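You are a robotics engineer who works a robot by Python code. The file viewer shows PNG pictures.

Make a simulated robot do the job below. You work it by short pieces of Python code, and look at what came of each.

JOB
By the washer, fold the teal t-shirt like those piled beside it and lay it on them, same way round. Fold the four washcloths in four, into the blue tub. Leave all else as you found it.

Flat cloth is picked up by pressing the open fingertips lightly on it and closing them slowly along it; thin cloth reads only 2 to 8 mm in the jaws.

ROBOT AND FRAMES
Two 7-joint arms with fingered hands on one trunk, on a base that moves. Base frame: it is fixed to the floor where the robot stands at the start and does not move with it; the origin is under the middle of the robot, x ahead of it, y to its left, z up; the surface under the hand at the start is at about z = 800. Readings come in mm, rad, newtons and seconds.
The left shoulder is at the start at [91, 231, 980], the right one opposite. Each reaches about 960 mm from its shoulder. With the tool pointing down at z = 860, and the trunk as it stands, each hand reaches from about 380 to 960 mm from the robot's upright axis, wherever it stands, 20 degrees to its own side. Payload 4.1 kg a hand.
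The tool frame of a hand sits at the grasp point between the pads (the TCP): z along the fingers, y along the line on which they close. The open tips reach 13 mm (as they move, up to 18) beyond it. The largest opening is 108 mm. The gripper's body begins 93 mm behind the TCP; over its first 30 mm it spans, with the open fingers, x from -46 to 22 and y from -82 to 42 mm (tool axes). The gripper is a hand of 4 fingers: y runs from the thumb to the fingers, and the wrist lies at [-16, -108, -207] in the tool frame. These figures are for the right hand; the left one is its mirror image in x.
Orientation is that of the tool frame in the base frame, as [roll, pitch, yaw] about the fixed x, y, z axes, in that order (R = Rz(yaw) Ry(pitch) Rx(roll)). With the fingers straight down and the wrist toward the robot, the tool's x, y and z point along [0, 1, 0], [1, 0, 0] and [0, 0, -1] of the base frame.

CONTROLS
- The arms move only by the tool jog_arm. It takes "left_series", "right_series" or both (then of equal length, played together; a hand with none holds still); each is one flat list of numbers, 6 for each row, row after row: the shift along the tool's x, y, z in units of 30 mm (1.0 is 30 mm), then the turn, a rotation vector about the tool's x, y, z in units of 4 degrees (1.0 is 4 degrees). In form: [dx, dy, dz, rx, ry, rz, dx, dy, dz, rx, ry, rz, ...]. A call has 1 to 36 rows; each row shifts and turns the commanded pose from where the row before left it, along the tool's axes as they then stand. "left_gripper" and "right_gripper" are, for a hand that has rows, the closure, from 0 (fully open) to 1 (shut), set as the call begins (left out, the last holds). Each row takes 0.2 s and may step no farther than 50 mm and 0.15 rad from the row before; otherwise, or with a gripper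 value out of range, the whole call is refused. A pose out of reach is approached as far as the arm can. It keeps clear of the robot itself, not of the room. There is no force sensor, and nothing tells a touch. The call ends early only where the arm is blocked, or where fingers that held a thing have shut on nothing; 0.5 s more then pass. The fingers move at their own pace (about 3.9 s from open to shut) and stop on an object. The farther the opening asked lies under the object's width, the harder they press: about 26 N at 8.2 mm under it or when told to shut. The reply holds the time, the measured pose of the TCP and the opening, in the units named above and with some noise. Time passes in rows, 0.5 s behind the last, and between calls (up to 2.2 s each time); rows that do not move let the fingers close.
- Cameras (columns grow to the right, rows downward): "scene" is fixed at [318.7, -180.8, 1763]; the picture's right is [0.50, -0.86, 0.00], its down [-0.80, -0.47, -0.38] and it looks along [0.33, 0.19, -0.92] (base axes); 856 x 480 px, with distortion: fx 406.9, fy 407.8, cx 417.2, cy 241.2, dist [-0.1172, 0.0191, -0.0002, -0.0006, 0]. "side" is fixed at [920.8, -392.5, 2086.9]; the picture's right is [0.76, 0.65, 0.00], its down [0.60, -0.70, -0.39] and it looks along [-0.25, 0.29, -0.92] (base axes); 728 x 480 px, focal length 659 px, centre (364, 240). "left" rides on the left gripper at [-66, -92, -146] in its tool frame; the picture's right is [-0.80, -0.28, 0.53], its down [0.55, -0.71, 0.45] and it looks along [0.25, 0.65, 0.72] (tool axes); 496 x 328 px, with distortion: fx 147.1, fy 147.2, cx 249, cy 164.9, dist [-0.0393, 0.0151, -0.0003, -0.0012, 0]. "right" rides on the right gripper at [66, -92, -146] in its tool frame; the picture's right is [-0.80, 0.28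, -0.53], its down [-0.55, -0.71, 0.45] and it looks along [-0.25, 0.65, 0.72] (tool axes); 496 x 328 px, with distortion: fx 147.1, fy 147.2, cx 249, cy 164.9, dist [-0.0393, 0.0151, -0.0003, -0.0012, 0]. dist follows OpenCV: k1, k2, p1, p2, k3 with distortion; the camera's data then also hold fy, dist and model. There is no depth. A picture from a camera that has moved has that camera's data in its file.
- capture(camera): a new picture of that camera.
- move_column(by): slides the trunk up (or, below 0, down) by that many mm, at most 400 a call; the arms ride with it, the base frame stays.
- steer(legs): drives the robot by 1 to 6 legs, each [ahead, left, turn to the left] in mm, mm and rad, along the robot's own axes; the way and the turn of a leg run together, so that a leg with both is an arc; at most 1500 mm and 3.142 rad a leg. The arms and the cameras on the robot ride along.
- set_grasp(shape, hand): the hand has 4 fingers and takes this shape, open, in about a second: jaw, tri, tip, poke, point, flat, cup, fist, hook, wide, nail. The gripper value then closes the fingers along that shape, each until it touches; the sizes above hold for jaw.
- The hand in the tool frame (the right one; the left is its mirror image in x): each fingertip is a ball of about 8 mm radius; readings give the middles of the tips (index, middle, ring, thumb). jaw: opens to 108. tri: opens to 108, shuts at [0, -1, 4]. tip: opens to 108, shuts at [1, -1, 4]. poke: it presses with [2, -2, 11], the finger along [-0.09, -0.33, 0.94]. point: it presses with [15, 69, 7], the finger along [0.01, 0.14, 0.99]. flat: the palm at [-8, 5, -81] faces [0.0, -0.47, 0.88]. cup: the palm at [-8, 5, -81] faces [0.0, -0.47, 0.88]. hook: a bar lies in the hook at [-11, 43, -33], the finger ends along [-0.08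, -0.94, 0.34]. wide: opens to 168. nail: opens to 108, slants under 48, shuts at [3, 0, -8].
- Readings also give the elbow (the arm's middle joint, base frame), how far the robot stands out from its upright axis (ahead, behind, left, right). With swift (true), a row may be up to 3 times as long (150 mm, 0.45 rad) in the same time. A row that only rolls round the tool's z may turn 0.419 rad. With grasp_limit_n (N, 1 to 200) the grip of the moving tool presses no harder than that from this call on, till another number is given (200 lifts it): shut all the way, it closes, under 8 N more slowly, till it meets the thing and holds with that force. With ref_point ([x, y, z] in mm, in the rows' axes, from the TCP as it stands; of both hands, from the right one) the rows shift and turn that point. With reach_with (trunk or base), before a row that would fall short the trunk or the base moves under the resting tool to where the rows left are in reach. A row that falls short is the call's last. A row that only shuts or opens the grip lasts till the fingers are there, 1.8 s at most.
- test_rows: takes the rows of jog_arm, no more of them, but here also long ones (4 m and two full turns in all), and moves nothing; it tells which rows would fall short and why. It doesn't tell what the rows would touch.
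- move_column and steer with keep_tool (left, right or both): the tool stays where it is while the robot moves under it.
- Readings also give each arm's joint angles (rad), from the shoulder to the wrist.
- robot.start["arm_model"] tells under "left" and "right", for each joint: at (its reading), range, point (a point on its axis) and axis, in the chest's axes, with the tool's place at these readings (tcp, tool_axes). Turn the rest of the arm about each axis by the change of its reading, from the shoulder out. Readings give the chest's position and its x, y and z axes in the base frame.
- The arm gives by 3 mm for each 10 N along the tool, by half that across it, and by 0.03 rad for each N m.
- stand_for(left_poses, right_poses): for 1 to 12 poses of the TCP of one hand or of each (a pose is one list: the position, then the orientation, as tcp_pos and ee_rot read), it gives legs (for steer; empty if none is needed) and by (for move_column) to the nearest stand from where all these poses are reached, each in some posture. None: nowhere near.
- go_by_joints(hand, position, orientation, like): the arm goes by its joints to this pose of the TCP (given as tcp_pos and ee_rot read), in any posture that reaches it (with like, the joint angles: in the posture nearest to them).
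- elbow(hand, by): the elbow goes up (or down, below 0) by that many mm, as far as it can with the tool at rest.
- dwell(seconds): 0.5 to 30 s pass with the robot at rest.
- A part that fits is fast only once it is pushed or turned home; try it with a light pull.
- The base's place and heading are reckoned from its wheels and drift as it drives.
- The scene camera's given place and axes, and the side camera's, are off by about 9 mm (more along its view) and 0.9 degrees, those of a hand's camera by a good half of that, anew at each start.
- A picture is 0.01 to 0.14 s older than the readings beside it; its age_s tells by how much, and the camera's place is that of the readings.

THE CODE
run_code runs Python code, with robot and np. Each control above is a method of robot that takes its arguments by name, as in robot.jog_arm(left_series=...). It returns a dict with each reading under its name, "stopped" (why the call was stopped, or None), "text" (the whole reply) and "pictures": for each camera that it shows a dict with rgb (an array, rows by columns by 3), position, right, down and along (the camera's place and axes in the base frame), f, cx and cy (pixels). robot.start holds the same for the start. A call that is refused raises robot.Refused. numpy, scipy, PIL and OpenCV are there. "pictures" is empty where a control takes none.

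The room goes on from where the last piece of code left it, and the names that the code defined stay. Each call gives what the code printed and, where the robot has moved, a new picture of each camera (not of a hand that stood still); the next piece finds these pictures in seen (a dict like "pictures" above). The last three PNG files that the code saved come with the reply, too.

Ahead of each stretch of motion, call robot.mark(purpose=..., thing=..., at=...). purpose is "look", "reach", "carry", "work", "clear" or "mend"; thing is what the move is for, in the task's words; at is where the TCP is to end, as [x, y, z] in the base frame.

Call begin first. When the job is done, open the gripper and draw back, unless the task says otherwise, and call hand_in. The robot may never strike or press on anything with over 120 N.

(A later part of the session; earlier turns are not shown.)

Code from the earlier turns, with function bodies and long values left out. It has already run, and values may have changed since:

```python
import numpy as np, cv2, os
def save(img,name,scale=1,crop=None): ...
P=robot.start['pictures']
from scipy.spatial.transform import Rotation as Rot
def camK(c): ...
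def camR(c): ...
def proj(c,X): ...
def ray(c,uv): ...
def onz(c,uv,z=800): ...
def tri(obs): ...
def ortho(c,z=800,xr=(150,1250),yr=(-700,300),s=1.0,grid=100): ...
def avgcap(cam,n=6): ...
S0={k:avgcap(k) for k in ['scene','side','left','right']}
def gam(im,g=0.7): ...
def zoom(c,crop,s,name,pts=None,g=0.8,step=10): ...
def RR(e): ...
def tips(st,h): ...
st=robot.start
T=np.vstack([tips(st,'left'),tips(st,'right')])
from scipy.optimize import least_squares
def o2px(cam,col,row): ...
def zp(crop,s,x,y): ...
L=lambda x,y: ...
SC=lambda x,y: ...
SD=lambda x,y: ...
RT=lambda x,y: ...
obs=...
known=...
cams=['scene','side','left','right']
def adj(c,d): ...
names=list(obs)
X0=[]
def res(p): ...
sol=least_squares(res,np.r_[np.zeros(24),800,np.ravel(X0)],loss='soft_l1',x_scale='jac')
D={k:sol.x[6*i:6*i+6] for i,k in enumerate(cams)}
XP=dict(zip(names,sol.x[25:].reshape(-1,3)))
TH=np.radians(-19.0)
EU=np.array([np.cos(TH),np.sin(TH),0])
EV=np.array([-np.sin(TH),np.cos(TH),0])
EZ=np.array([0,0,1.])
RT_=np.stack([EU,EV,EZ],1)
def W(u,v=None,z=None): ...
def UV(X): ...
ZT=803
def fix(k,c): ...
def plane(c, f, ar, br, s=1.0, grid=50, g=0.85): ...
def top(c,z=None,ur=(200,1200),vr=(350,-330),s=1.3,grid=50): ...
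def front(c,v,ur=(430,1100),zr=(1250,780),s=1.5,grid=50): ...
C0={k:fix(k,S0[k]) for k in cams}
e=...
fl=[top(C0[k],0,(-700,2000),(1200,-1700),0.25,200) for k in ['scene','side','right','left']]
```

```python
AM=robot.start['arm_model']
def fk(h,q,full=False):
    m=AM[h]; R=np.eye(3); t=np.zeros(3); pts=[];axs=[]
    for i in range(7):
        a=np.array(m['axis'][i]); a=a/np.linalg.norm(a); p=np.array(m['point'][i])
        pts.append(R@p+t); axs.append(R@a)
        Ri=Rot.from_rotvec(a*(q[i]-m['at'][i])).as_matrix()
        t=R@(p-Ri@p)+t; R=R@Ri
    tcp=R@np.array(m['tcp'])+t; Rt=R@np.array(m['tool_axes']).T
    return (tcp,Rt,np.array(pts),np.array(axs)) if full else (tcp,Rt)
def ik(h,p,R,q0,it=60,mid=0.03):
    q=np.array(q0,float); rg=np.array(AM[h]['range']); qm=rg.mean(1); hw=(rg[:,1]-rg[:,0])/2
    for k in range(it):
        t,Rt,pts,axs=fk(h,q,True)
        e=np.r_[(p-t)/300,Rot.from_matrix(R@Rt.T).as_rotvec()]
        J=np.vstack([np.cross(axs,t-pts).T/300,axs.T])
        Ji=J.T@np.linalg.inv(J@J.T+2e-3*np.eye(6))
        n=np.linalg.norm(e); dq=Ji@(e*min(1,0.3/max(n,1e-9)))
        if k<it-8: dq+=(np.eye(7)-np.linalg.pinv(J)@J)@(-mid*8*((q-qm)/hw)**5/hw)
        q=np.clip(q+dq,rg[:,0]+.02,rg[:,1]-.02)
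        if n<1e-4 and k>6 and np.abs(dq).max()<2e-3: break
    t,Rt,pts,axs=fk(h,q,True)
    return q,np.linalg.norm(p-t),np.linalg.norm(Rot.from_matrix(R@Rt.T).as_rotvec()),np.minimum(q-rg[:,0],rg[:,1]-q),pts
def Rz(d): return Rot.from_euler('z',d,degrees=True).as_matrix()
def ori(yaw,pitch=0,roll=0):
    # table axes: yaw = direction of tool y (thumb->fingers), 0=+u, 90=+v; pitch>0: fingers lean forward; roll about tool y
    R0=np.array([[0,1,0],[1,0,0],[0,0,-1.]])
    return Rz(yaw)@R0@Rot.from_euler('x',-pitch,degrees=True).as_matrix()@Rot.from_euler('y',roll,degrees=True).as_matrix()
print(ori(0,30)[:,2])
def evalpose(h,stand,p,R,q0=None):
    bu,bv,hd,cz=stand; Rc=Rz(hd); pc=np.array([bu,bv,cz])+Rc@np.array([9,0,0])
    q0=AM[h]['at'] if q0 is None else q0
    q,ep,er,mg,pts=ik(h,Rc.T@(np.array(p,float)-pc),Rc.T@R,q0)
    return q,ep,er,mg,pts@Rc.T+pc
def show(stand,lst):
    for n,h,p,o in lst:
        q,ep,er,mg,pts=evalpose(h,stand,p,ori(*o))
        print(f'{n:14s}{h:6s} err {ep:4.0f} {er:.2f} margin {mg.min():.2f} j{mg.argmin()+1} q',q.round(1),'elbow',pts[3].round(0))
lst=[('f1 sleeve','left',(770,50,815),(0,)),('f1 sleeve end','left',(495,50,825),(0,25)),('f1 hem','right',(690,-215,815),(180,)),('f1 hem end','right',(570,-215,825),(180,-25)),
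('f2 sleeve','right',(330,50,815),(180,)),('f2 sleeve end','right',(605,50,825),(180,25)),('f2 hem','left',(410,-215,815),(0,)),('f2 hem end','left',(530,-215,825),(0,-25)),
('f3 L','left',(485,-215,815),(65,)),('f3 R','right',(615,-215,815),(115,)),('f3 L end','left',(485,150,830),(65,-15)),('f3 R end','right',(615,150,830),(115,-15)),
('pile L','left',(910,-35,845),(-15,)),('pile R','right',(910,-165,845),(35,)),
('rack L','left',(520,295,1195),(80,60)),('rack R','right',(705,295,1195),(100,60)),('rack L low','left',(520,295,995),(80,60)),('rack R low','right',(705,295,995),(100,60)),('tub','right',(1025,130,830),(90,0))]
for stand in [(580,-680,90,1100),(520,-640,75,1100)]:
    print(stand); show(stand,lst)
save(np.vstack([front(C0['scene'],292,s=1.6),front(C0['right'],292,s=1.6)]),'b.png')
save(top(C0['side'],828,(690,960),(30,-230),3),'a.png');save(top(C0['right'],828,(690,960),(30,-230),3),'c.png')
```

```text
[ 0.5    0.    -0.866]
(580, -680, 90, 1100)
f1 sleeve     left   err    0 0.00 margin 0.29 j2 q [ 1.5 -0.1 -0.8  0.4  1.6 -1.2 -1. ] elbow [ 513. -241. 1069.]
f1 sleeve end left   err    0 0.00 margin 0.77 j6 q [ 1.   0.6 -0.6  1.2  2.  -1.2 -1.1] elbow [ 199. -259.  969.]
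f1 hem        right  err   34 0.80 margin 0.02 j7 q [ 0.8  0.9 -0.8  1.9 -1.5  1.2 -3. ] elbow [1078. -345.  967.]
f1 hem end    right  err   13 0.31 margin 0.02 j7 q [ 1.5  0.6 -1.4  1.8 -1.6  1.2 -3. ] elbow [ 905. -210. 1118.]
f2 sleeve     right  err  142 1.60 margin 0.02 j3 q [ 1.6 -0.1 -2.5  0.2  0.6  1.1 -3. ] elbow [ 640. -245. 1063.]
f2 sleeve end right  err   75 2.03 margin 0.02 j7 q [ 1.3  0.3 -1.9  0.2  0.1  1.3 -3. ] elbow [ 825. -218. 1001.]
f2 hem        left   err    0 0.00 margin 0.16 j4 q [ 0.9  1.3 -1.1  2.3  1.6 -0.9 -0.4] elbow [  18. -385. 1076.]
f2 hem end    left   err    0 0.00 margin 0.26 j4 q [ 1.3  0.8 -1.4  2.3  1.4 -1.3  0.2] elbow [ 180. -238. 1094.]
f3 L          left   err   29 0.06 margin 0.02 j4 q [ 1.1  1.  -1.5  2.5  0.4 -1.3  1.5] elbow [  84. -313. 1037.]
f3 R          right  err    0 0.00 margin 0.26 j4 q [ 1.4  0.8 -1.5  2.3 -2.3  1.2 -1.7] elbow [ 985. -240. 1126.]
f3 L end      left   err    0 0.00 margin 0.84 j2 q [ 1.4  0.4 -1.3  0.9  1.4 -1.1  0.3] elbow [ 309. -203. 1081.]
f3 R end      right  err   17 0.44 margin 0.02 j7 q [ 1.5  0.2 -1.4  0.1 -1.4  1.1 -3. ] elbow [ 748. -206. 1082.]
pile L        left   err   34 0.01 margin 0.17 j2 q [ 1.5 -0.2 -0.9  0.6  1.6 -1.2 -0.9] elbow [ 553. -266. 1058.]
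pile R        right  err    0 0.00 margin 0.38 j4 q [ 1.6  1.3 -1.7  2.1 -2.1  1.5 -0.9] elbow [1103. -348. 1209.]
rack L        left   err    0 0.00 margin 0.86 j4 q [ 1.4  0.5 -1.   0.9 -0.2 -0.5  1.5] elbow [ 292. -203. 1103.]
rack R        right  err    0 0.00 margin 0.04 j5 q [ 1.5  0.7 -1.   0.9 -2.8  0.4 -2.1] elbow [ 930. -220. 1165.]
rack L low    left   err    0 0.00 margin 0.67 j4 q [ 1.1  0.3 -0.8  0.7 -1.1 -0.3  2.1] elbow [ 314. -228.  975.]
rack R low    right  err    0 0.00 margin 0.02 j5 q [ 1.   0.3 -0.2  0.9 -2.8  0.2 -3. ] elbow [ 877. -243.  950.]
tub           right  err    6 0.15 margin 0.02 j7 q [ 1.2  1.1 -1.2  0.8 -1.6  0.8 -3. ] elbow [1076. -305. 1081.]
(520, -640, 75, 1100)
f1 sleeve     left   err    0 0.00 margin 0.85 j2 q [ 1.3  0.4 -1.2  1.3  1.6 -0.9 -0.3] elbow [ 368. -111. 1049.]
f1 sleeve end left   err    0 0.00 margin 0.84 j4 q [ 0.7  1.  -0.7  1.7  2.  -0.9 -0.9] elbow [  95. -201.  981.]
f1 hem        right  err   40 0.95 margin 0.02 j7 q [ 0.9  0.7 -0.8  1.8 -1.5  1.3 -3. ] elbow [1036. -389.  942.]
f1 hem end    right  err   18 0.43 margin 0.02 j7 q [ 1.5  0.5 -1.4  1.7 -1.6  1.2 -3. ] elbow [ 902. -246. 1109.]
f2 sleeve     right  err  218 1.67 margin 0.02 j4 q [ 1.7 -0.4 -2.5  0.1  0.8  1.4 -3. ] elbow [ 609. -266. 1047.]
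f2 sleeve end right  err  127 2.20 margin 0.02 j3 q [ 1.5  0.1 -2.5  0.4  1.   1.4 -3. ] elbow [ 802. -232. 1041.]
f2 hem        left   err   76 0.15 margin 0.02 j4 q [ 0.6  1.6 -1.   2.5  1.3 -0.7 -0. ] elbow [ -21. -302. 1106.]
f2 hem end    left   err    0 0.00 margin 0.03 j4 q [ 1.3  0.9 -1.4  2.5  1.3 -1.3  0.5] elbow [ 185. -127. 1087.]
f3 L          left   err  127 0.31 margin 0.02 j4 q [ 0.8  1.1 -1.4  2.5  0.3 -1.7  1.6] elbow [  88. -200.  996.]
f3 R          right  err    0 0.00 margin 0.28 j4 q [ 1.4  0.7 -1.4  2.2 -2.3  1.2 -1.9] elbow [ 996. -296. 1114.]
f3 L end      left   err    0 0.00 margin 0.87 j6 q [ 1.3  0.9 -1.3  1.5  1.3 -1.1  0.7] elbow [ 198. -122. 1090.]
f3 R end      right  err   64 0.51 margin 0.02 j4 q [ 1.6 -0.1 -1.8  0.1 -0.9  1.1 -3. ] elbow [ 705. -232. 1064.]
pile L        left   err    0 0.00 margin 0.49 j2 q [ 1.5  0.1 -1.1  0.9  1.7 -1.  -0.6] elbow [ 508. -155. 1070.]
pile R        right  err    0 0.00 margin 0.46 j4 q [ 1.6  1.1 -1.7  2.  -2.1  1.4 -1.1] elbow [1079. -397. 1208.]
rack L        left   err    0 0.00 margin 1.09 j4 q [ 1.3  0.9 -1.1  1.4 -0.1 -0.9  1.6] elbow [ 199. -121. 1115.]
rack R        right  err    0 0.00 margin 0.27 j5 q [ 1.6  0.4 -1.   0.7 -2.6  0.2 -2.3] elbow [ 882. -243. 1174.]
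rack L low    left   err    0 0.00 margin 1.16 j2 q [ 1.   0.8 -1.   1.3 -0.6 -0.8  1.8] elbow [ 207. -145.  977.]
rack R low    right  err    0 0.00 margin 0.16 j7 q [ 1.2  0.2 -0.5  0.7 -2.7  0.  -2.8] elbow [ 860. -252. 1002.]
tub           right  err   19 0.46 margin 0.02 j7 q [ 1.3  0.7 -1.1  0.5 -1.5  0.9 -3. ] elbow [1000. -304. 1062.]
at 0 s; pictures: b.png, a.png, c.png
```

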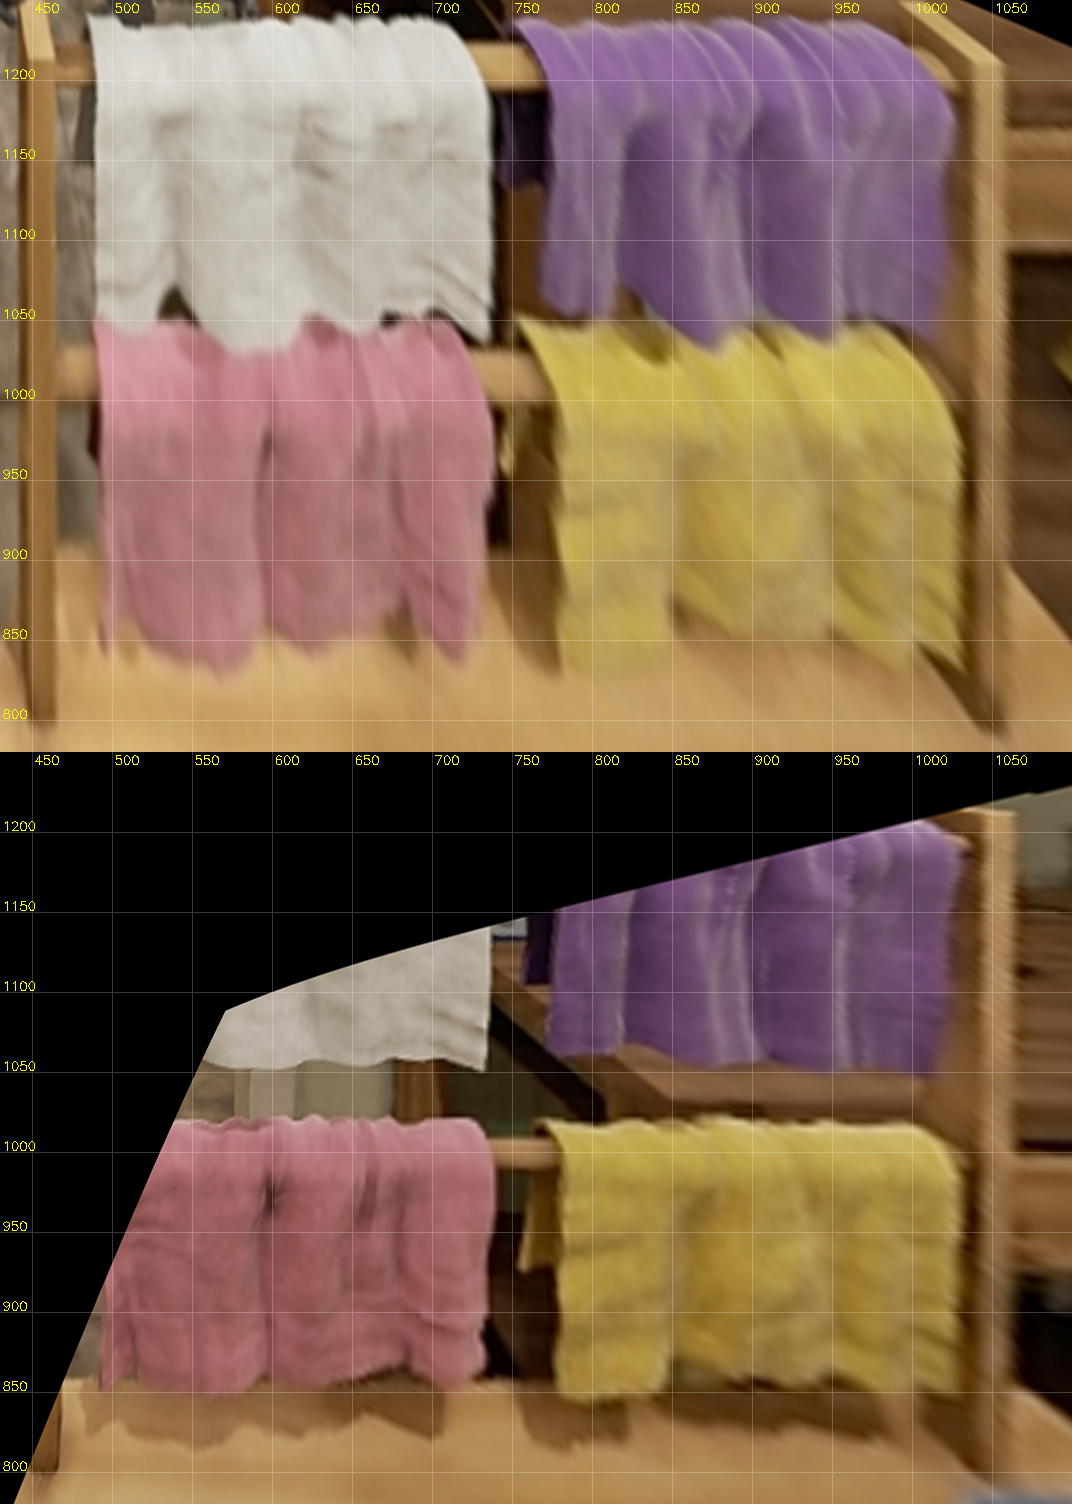

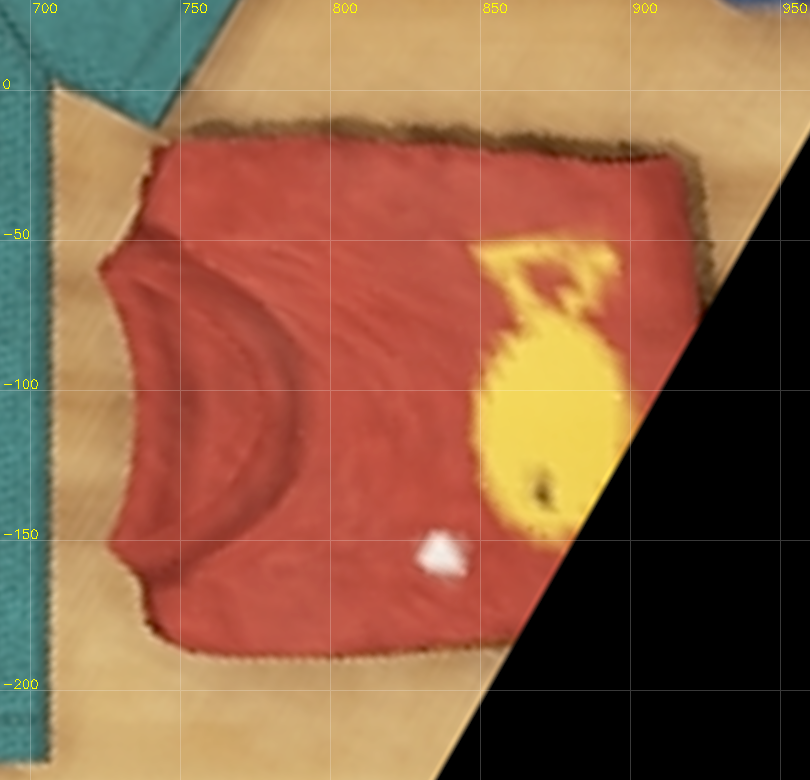

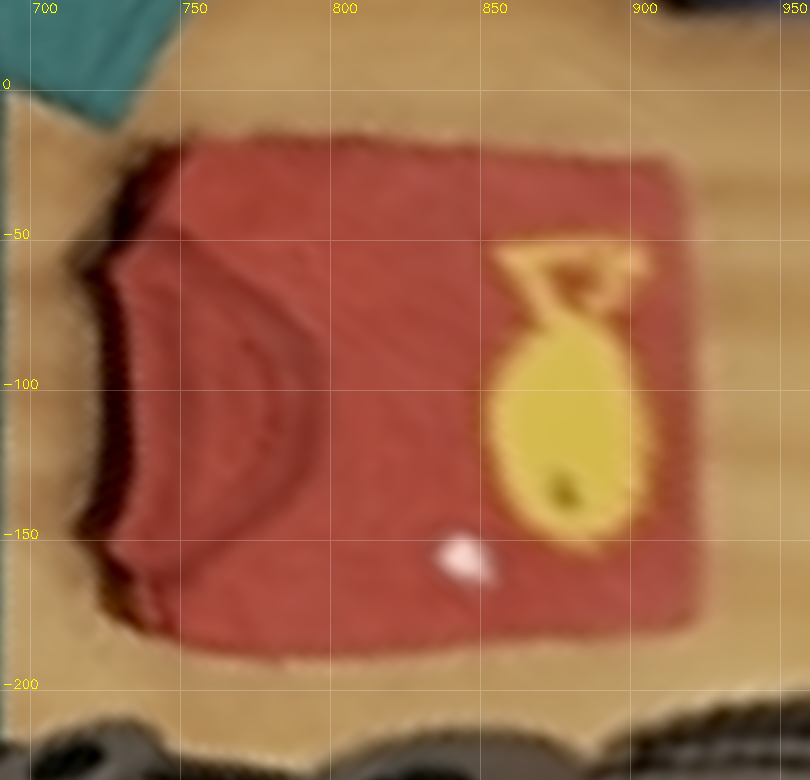

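```python
QL=np.array(AM['left']['at']); QR=np.array([1.9,1.0,-1.03,1.65,1.65,-1.71,0.6]); 
def segd(a,b,c,d):
    s=np.linspace(0,1,12)[:,None]; A=a+(b-a)*s; B=c+(d-c)*s
    return np.min(np.linalg.norm(A[:,None]-B[None],axis=2))
def caps(h,pts,p,R):
    m=1 if h=='right' else -1; f=lambda x,y,z: np.array(p,float)+R@np.array([m*x,y,z])
    return [(pts[1],pts[3],55),(pts[3],pts[4],55),(pts[4],pts[5],48),(pts[5],f(-16,-108,-207),55),(f(-16,-108,-207),f(-12,-10,-95),38),(f(66,-92,-146),f(20,-108,-200),18),(f(-10,35,-60),f(-10,20,0),25),(f(-10,0,-95),f(-10,35,-60),30)]
def evalpair(stand,pl,ol,pr,orr,ql=None,qr=None):
    a=evalpose('left',stand,pl,ori(*ol),QL if ql is None else ql); b=evalpose('right',stand,pr,ori(*orr),QR if qr is None else qr)
    ca=caps('left',a[4],pl,ori(*ol)); cb=caps('right',b[4],pr,ori(*orr))
    cl=min(segd(x[0],x[1],y[0],y[1])-x[2]-y[2] for x in ca for y in cb)
    post=min(segd(x[0],x[1],np.array([u,305,800.]),np.array([u,305,1211.]))-x[2]-18 for x in ca+cb for u in(458,1046))
    return a,b,cl,post
def showp(stand,lst):
    print(stand)
    for n,pl,ol,pr,orr in lst:
        a,b,cl,post=evalpair(stand,pl,ol,pr,orr)
        print(f'  {n:10s} L err {a[1]:3.0f} mg {a[3].min():.2f} j{a[3].argmin()+1} | R err {b[1]:3.0f} mg {b[3].min():.2f} j{b[3].argmin()+1} | arm-arm {cl:4.0f} post {post:4.0f}',a[0].round(1),b[0].round(1))
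common=[('f3',(485,-215,815),(65,),(615,-215,815),(115,)),('f3 end',(485,150,830),(65,),(615,150,830),(115,)),('pick fold',(485,-20,820),(65,),(615,-20,820),(115,)),
('lay fold',(910,-37,845),(-15,),(910,-167,845),(35,)),('lay collar',(740,-37,845),(-15,20),(740,-167,845),(35,20))]
sB=[('f1',(690,-215,815),(0,),(770,50,815),(165,)),('f1 end',(570,-215,825),(0,),(495,50,825),(180,-20)),('f2',(330,50,815),(15,),(410,-215,815),(180,)),('f2 end',(605,50,825),(0,-20),(530,-215,825),(180,))]
sA=[('f1',(770,50,815),(-15,),(690,-215,815),(0,)),('f1 end',(495,50,825),(0,25),(570,-215,825),(0,25)),('f2',(330,50,815),(15,),(410,-215,815),(0,)),('f2 end',(605,50,825),(0,-20),(530,-215,825),(0,-20))]
showp((550,-660,90,1100),sB+common)
showp((450,-640,65,1100),sB+common)
showp((-30,-250,15,1100),sA+common)
showp((50,-420,35,1100),sA+common)
```

```text
(550, -660, 90, 1100)
  f1         L err   0 mg 0.40 j4 | R err   0 mg 0.96 j6 | arm-arm  174 post  242 [ 1.3  0.5 -1.4  2.1  1.1 -0.9  0.4] [ 1.1  1.  -1.   1.5  1.8 -1.  -0.7]
  f1 end     L err   0 mg 0.19 j4 | R err   0 mg 0.70 j2 | arm-arm  126 post  175 [ 1.2  0.8 -1.3  2.3  1.2 -0.9  0.2] [ 1.5  0.3 -1.3  1.1  1.6 -1.3 -0.5]
  f2         L err   0 mg 0.97 j6 | R err   0 mg 0.39 j4 | arm-arm  174 post  207 [ 1.1  1.  -1.1  1.5  1.8 -1.  -0.7] [ 1.3  0.5 -1.4  2.1  1.1 -0.9  0.3]
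  f2 end     L err   0 mg 0.70 j2 | R err   0 mg 0.18 j4 | arm-arm  126 post  193 [ 1.5  0.3 -1.3  1.1  1.6 -1.3 -0.5] [ 1.1  0.8 -1.3  2.3  1.2 -0.9  0.2]
  f3         L err  40 mg 0.02 j4 | R err  40 mg 0.02 j4 | arm-arm   52 post  437 [ 1.1  0.9 -1.5  2.5  0.4 -1.4  1.6] [ 1.1  0.9 -1.5  2.5  0.4 -1.4  1.5]
  f3 end     L err   0 mg 1.02 j2 | R err   0 mg 1.02 j2 | arm-arm   52 post   76 [ 1.3  0.6 -1.3  1.3  1.1 -0.9  0.7] [ 1.3  0.6 -1.3  1.3  1.1 -0.9  0.7]
  pick fold  L err   0 mg 0.49 j4 | R err   0 mg 0.48 j4 | arm-arm   52 post  243 [ 1.2  0.9 -1.4  2.   0.7 -1.1  1.2] [ 1.2  0.9 -1.4  2.   0.7 -1.1  1.2]
  lay fold   L err  35 mg 0.12 j2 | R err  13 mg 0.02 j4 | arm-arm   53 post  302 [ 1.5 -0.3 -0.9  0.6  1.6 -1.2 -0.8] [ 1.2  1.4 -1.5  2.5  0.8 -1.7  2.4]
  lay collar L err   0 mg 0.68 j2 | R err  16 mg 0.02 j6 | arm-arm   78 post  233 [ 1.2  0.3 -1.   1.3  1.9 -1.  -0.9] [ 1.6  0.7 -1.9  2.5  1.2 -2.   3. ]
(450, -640, 65, 1100)
  f1         L err   0 mg 0.24 j4 | R err   0 mg 0.66 j4 | arm-arm  139 post  242 [ 1.2  0.7 -1.4  2.3  0.8 -1.   0.8] [ 1.4  0.3 -1.   0.7  1.8 -1.3 -1.2]
  f1 end     L err  22 mg 0.02 j4 | R err  15 mg 0.02 j2 | arm-arm    3 post  175 [ 1.   1.1 -1.3  2.5  0.8 -1.   0.7] [ 1.7 -0.4 -1.   0.2  1.6 -1.4 -1.2]
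  f2         L err   0 mg 0.54 j4 | R err   0 mg 0.51 j4 | arm-arm  174 post  207 [ 0.9  1.6 -1.1  2.   1.8 -0.6 -0.4] [ 1.3  0.3 -1.4  2.   1.4 -0.9 -0. ]
  f2 end     L err   0 mg 0.80 j6 | R err   0 mg 0.39 j4 | arm-arm  126 post  193 [ 1.3  0.8 -1.2  1.6  1.5 -1.2 -0.1] [ 1.2  0.5 -1.3  2.1  1.5 -1.  -0.3]
  f3         L err 122 mg 0.02 j4 | R err   0 mg 0.11 j4 | arm-arm   52 post  437 [ 0.9  1.  -1.5  2.5  0.3 -1.9  1.8] [ 1.1  0.7 -1.5  2.4  0.6 -1.2  1.2]
  f3 end     L err   0 mg 0.72 j4 | R err   0 mg 0.46 j2 | arm-arm   52 post   76 [ 1.1  1.1 -1.3  1.8  0.9 -1.   1.1] [ 1.5  0.1 -1.3  0.7  1.4 -0.8  0.1]
  pick fold  L err   0 mg 0.19 j4 | R err   0 mg 0.75 j4 | arm-arm   52 post  243 [ 1.   1.2 -1.4  2.3  0.6 -1.2  1.5] [ 1.3  0.5 -1.4  1.8  0.9 -1.   0.8]
  lay fold   L err   0 mg 0.56 j2 | R err   0 mg 0.33 j4 | arm-arm   53 post  302 [ 1.5  0.2 -1.1  0.9  1.7 -1.  -0.5] [ 1.3  1.1 -1.5  2.2  0.8 -1.5  2. ]
  lay collar L err   0 mg 0.83 j4 | R err   0 mg 0.17 j6 | arm-arm   78 post  233 [ 1.1  0.7 -1.   1.7  1.7 -0.7 -0.5] [ 1.7  0.5 -2.   2.3  0.9 -1.8  2.8]
(-30, -250, 15, 1100)
  f1         L err   0 mg 0.94 j2 | R err   0 mg 0.65 j4 | arm-arm  136 post   80 [ 1.3  0.5 -1.3  1.1  1.3 -0.8  0.4] [ 1.3  0.9 -1.5  1.9  0.7 -1.4  1.7]
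  f1 end     L err   0 mg 0.21 j4 | R err   0 mg 0.13 j6 | arm-arm  117 post  183 [ 0.8  1.1 -1.4  2.3 -0.1 -1.1  1.6] [ 0.9  0.7 -1.4  2.2 -0.  -1.9  1.8]
  f2         L err 115 mg 0.02 j4 | R err  50 mg 0.02 j4 | arm-arm   90 post  205 [ 0.8  1.2 -1.4  2.5  0.3 -1.6  1.7] [ 1.4  0.7 -1.8  2.5  0.7 -1.8  2.5]
  f2 end     L err   0 mg 0.77 j6 | R err   0 mg 0.31 j4 | arm-arm  117 post   61 [ 1.3  0.8 -1.3  1.7  1.3 -1.2  0.9] [ 1.4  0.9 -1.5  2.2  1.1 -1.4  1.9]
  f3         L err   0 mg 0.07 j7 | R err   0 mg 0.83 j6 | arm-arm   52 post  274 [ 1.9  0.1 -1.9  1.9  1.5 -1.5  2.9] [ 1.1  0.9 -1.   1.7  1.9 -1.2 -0.9]
  f3 end     L err   0 mg 0.31 j4 | R err  36 mg 0.34 j2 | arm-arm   52 post   76 [ 1.4  1.1 -1.7  2.2  0.9 -1.6  2.4] [ 1.4 -0.1 -0.9  0.6  1.6 -1.2 -1. ]
  pick fold  L err   0 mg 0.22 j7 | R err   0 mg 0.85 j2 | arm-arm   52 post  100 [ 1.7  0.7 -1.8  2.2  1.2 -1.6  2.8] [ 1.3  0.4 -1.1  1.3  1.8 -1.2 -0.8]
  lay fold   L err 238 mg 0.15 j4 | R err  17 mg 0.50 j4 | arm-arm   23 post  302 [ 1.6 -0.2 -1.1  0.2  1.7 -0.9 -0.4] [ 1.4  0.4 -1.3  0.5  1.6 -0.8  0.1]
  lay collar L err   0 mg 0.99 j4 | R err   0 mg 0.75 j4 | arm-arm   78 post   81 [ 1.2  0.6 -1.3  1.5  0.5 -0.7  1. ] [ 1.   0.9 -1.2  1.8  0.4 -0.8  1.2]
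(50, -420, 35, 1100)
  f1         L err   3 mg 0.33 j4 | R err   0 mg 0.44 j6 | arm-arm  136 post  209 [ 1.5  0.1 -1.1  0.4  1.6 -0.9 -0.5] [ 1.3  0.9 -1.6  2.1  0.8 -1.6  2.1]
  f1 end     L err   0 mg 0.41 j4 | R err   0 mg 0.02 j6 | arm-arm  117 post  187 [ 0.8  1.1 -1.2  2.1  0.1 -0.6  1.2] [ 1.6  0.6 -2.1  2.4  0.8 -2.   2.9]
  f2         L err   4 mg 0.02 j4 | R err  10 mg 0.02 j4 | arm-arm   90 post  207 [ 0.9  1.4 -1.3  2.5  0.5 -1.   1.3] [ 1.6  0.5 -1.8  2.5  1.1 -1.9  3. ]
  f2 end     L err   0 mg 0.81 j6 | R err   0 mg 0.19 j4 | arm-arm  117 post  149 [ 1.4  0.6 -1.3  1.4  1.4 -1.2  0.5] [ 1.5  0.9 -1.6  2.3  1.2 -1.5  2.4]
  f3         L err   0 mg 0.19 j7 | R err   0 mg 0.49 j4 | arm-arm   52 post  274 [ 1.8  0.3 -1.8  2.1  1.2 -1.6  2.8] [ 1.   1.1 -1.1  2.   1.6 -0.9 -0.4]
  f3 end     L err   0 mg 0.53 j6 | R err  19 mg 0.24 j4 | arm-arm   52 post   76 [ 1.3  1.  -1.5  2.   0.8 -1.5  1.9] [ 1.5 -0.1 -0.9  0.3  1.6 -1.1 -0.9]
  pick fold  L err   0 mg 0.35 j4 | R err   0 mg 1.01 j4 | arm-arm   52 post  217 [ 1.5  0.7 -1.7  2.2  0.9 -1.6  2.4] [ 1.2  0.6 -1.2  1.5  1.6 -1.  -0.4]
  lay fold   L err 335 mg 0.02 j4 | R err   0 mg 1.08 j6 | arm-arm   12 post  302 [ 1.8 -0.4 -0.8  0.1  1.9 -0.9 -1.2] [ 1.3  0.9 -1.3  1.3  1.1 -0.9  0.8]
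  lay collar L err   0 mg 0.92 j2 | R err   0 mg 0.51 j4 | arm-arm   78 post  174 [ 1.3  0.5 -1.3  1.4  0.9 -0.5  0.6] [ 1.   1.  -1.3  2.   0.2 -1.2  1.6]
at 0 s; pictures: none, as the robot has not moved
```

```python
zoom(C0['scene'],(0,0,420,480),2.5,'a.png',g=0.6,step=20)
zoom(C0['side'],(0,0,520,330),2.5,'b.png',g=0.6,step=20)
fl=[top(C0[k],0,(-1200,800),(1400,-1200),0.36,200) for k in ['scene','side']]
save(np.hstack(fl),'c.png')
```

```text
at 0 s; pictures: a.png, b.png, c.png
```

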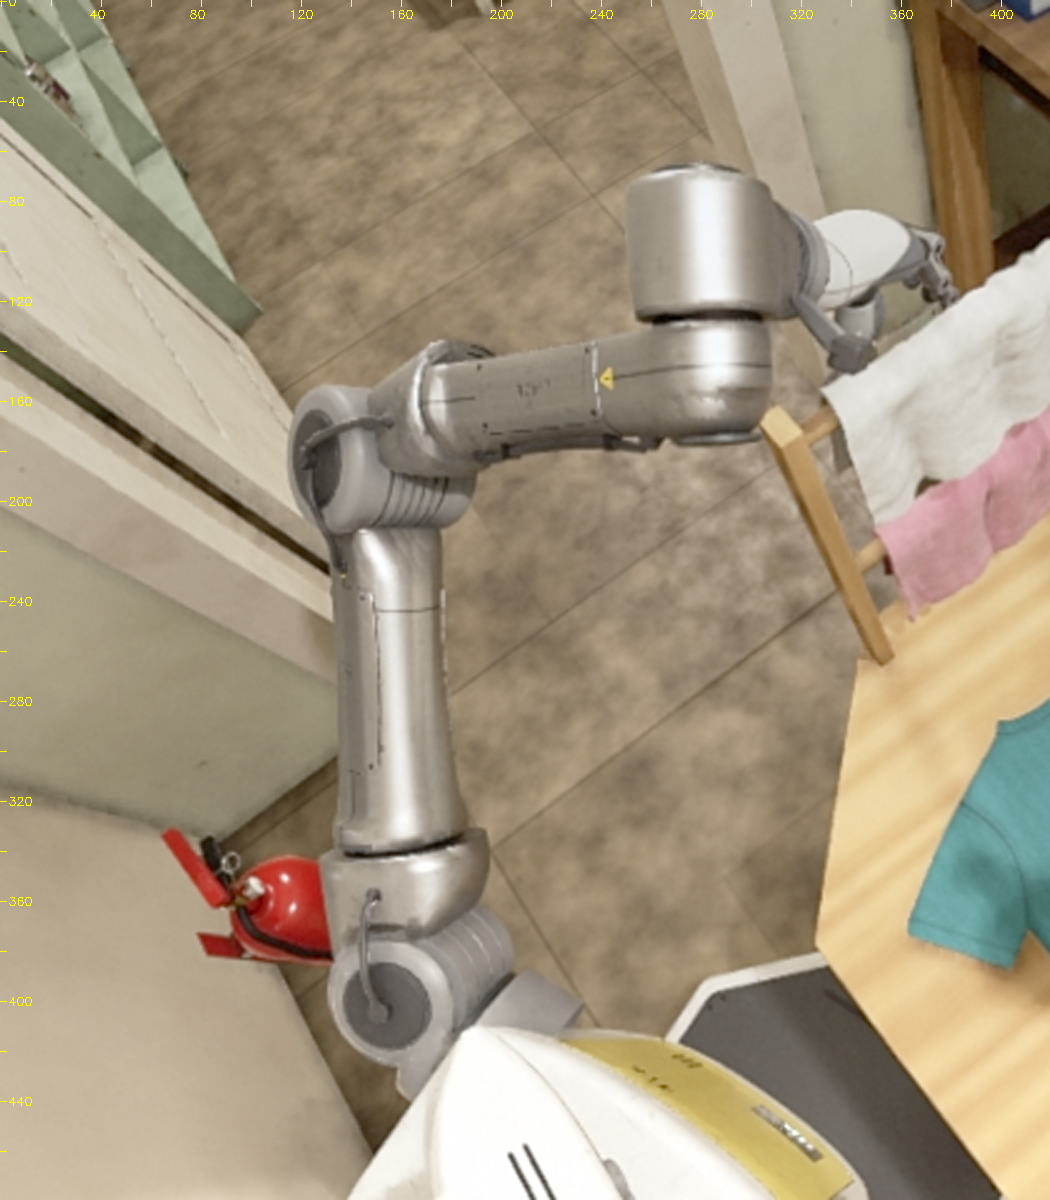

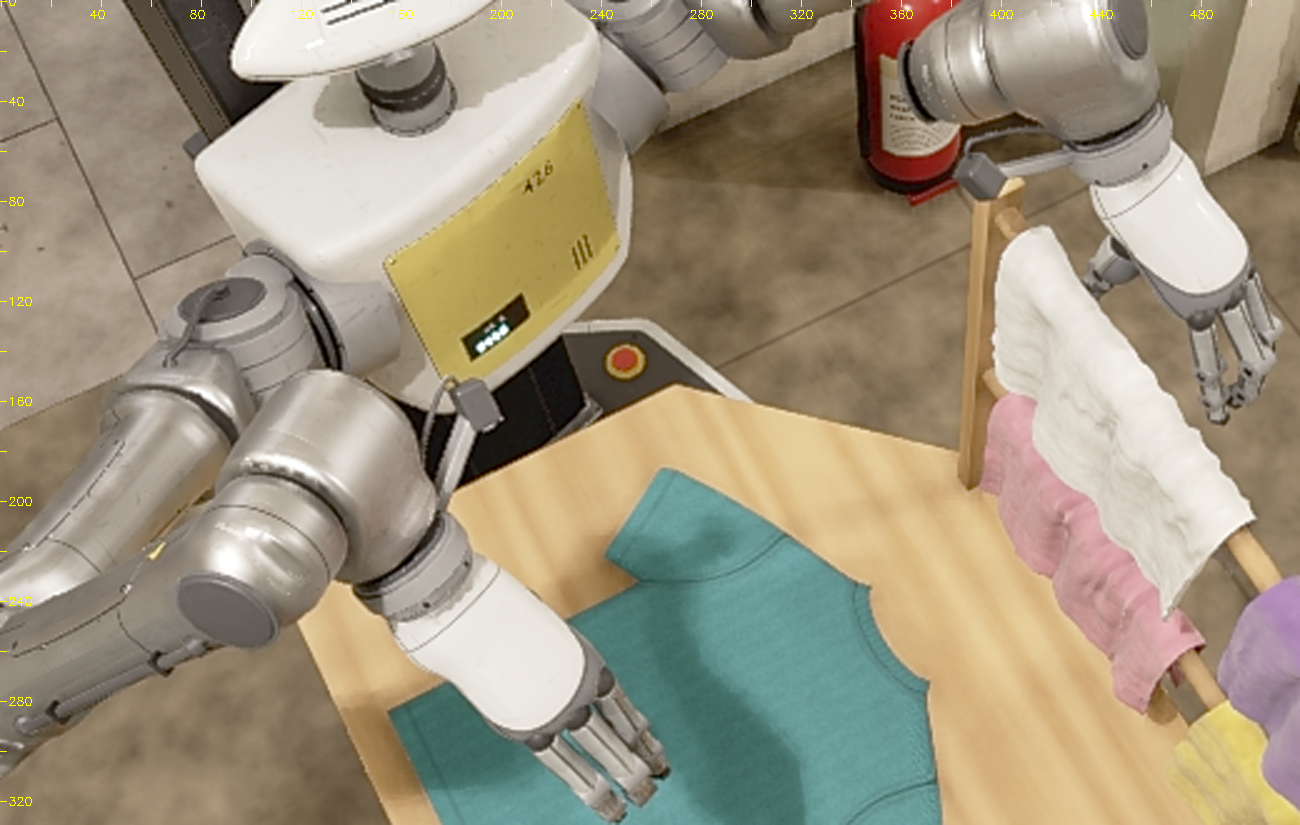

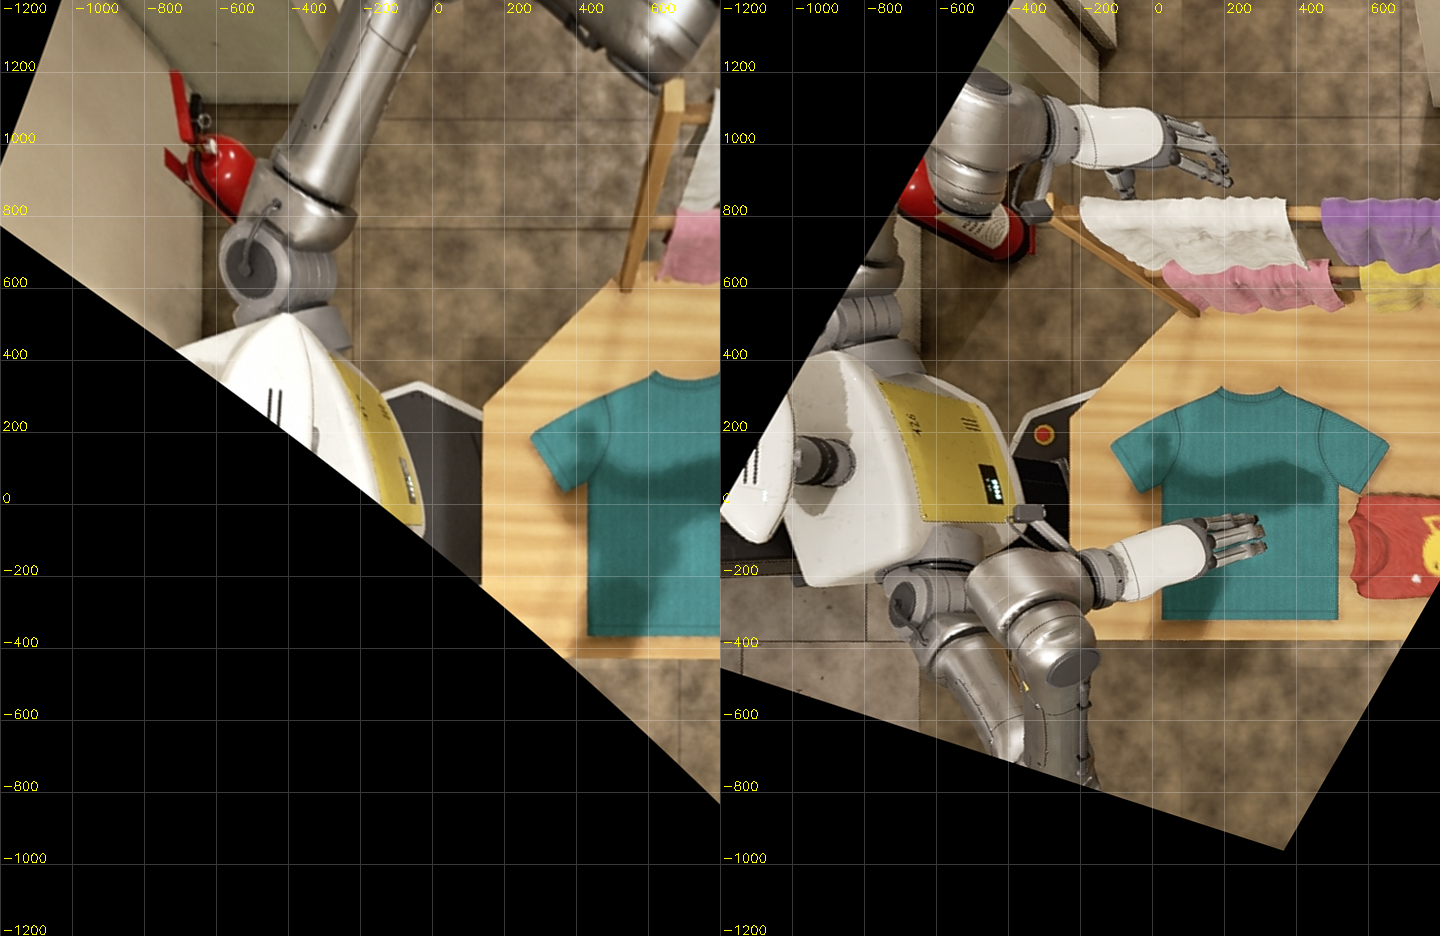

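```python
def se2log(a,b):
    d=Rz(-a[2])[:2,:2]@(np.array(b[:2])-np.array(a[:2])); w=np.radians(b[2]-a[2])
    if abs(w)>1e-6:
        V=np.array([[np.sin(w),-(1-np.cos(w))],[1-np.cos(w),np.sin(w)]])/w; d=np.linalg.solve(V,d)
    return [float(d[0]),float(d[1]),float(w)]
DR=np.zeros(3)  # true = Rz(DR[2]) * reckoned + DR[:2]  (table axes)
def T_true(p): return Rz(DR[2])@UV(p)+np.r_[DR[:2],0]
def R_true(R): return Rz(DR[2])@RT_.T@R
def B_of(p): return W(Rz(-DR[2])@(np.array(p,float)-np.r_[DR[:2],0]))
def RB_of(R): return RT_@Rz(-DR[2])@R
def stand_now():
    x,y,hd=st['robot x, y, heading']; p=T_true([x,y,0]); return (p[0],p[1],np.degrees(hd-TH)+DR[2],st['chest position'][2])
def pose(h,s=None):
    s=s or st; return T_true(s[h+'_tcp_pos']),R_true(RR(s[h+'_ee_rot']))
def rep():
    print('t',st['time'],'stopped',st['stopped'],'stand',np.round(stand_now(),1))
    for h in('left','right'):
        p,R=pose(h); print(' ',h,p.round(1),'z',R[:,2].round(2),'y',R[:,1].round(2),'open',st[h+'_opening'],'q',np.round(st[h+'_joint angles'],2),'elbow',T_true(st[h+'_elbow']).round(0))
robot.mark(purpose='reach',thing='teal t-shirt',at=[float(x) for x in W(770,50,900)])
st=robot.move_column(by=170); rep()
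s=stand_now()[:3]
st=robot.steer(legs=[se2log(s,(-130,-300,30)),se2log((-130,-300,30),(110,-680,60))]); rep()
```

```text
t 2.6 stopped None stand [  -1.7    2.9   19.1 1122.4]
  left [ 572.6  359.  1301.2] z [-0.  0. -1.] y [ 0.94  0.33 -0.  ] open 107.8 q [ 1.9   1.   -1.03  1.66  1.48 -1.72  1.07] elbow [ 226.  511. 1328.]
  right [ 614.8  -88.9 1310.9] z [-0.  0. -1.] y [ 0.95  0.33 -0.  ] open 107.8 q [ 1.96  1.39 -1.08  1.53 -1.49  1.71 -2.52] elbow [ 424. -401. 1334.]
t 7.6 stopped None stand [ 116.1 -696.5   60.3 1122.5]
  left [ 310.4  -49.4 1302.8] z [-0. -0. -1.] y [ 0.49  0.87 -0.  ] open 107.8 q [ 1.91  1.   -1.03  1.65  1.49 -1.72  1.07] elbow [ -51. -162. 1329.]
  right [ 638.5 -357.6 1311.9] z [-0. -0. -1.] y [ 0.49  0.87 -0.  ] open 107.8 q [ 1.96  1.4  -1.08  1.53 -1.49  1.71 -2.52] elbow [ 701. -717. 1334.]
at 8 s; pictures: scene, right, left, side
```

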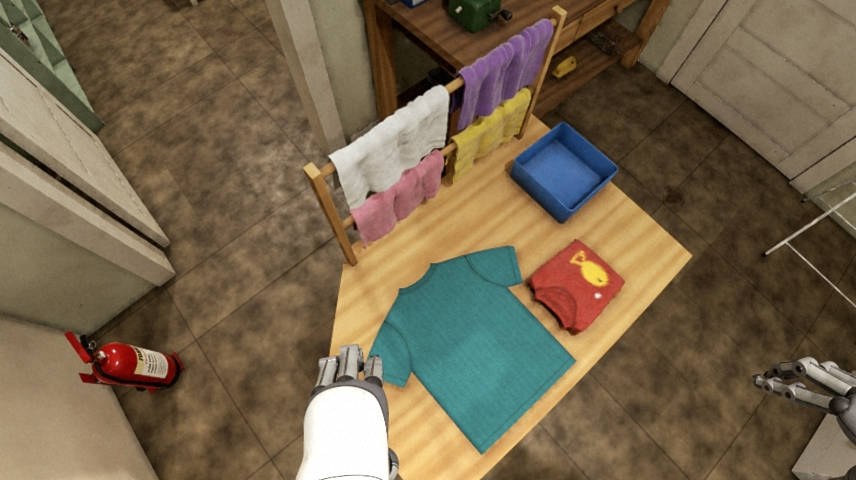

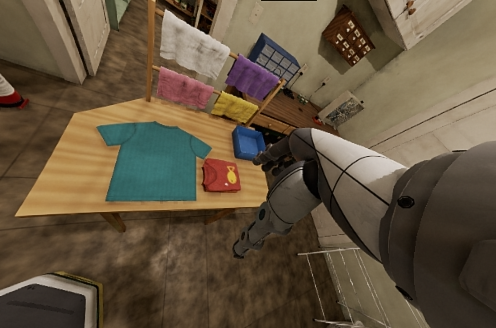

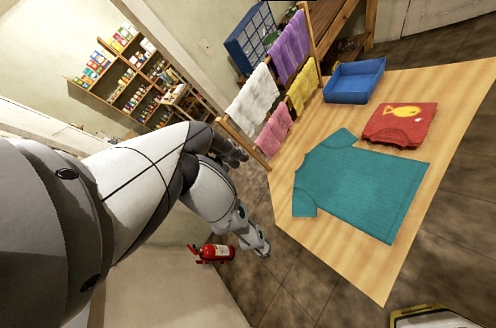

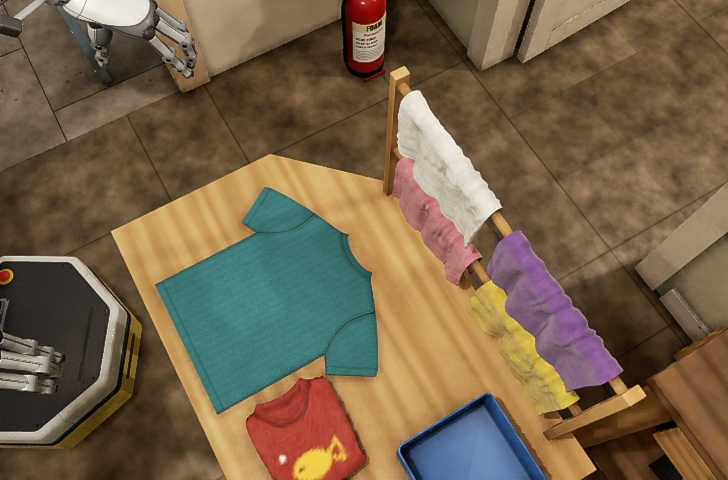

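```python
S1={k:avgcap(k,4) for k in cams}; C1={k:fix(k,S1[k]) for k in cams}; st1=st
bu,bv,hd,_=stand_now()
for z in(200,300):
  print([ (Rz(-hd)@(UV(onz(C1['side'],uv,z))-[bu,bv,0])).round(0) for uv in[(75,257),(130,318),(125,385),(62,443)]])
for uv in[(122,232),(209,223)]: print(UV(onz(C1['right'],uv,0)).round(0))
zoom(C1['right'],(0,0,330,328),4,'a.png',g=0.6,step=20)
zoom(C1['left'],(210,0,496,328),4,'b.png',g=0.7,step=20)
save(np.vstack([top(C1['right'],s=0.9),top(C1['left'],s=0.9)]),'c.png')
```

```text
[array([ 94., 285., 200.]), array([289.,  90., 200.]), array([ 300., -107.,  200.]), array([ 148., -264.,  200.])]
[array([141., 245., 300.]), array([325.,  61., 300.]), array([ 336., -125.,  300.]), array([ 192., -274.,  300.])]
[ 377. -233.    0.]
[1026. -218.    0.]
at 8 s; pictures: a.png, b.png, c.png
```

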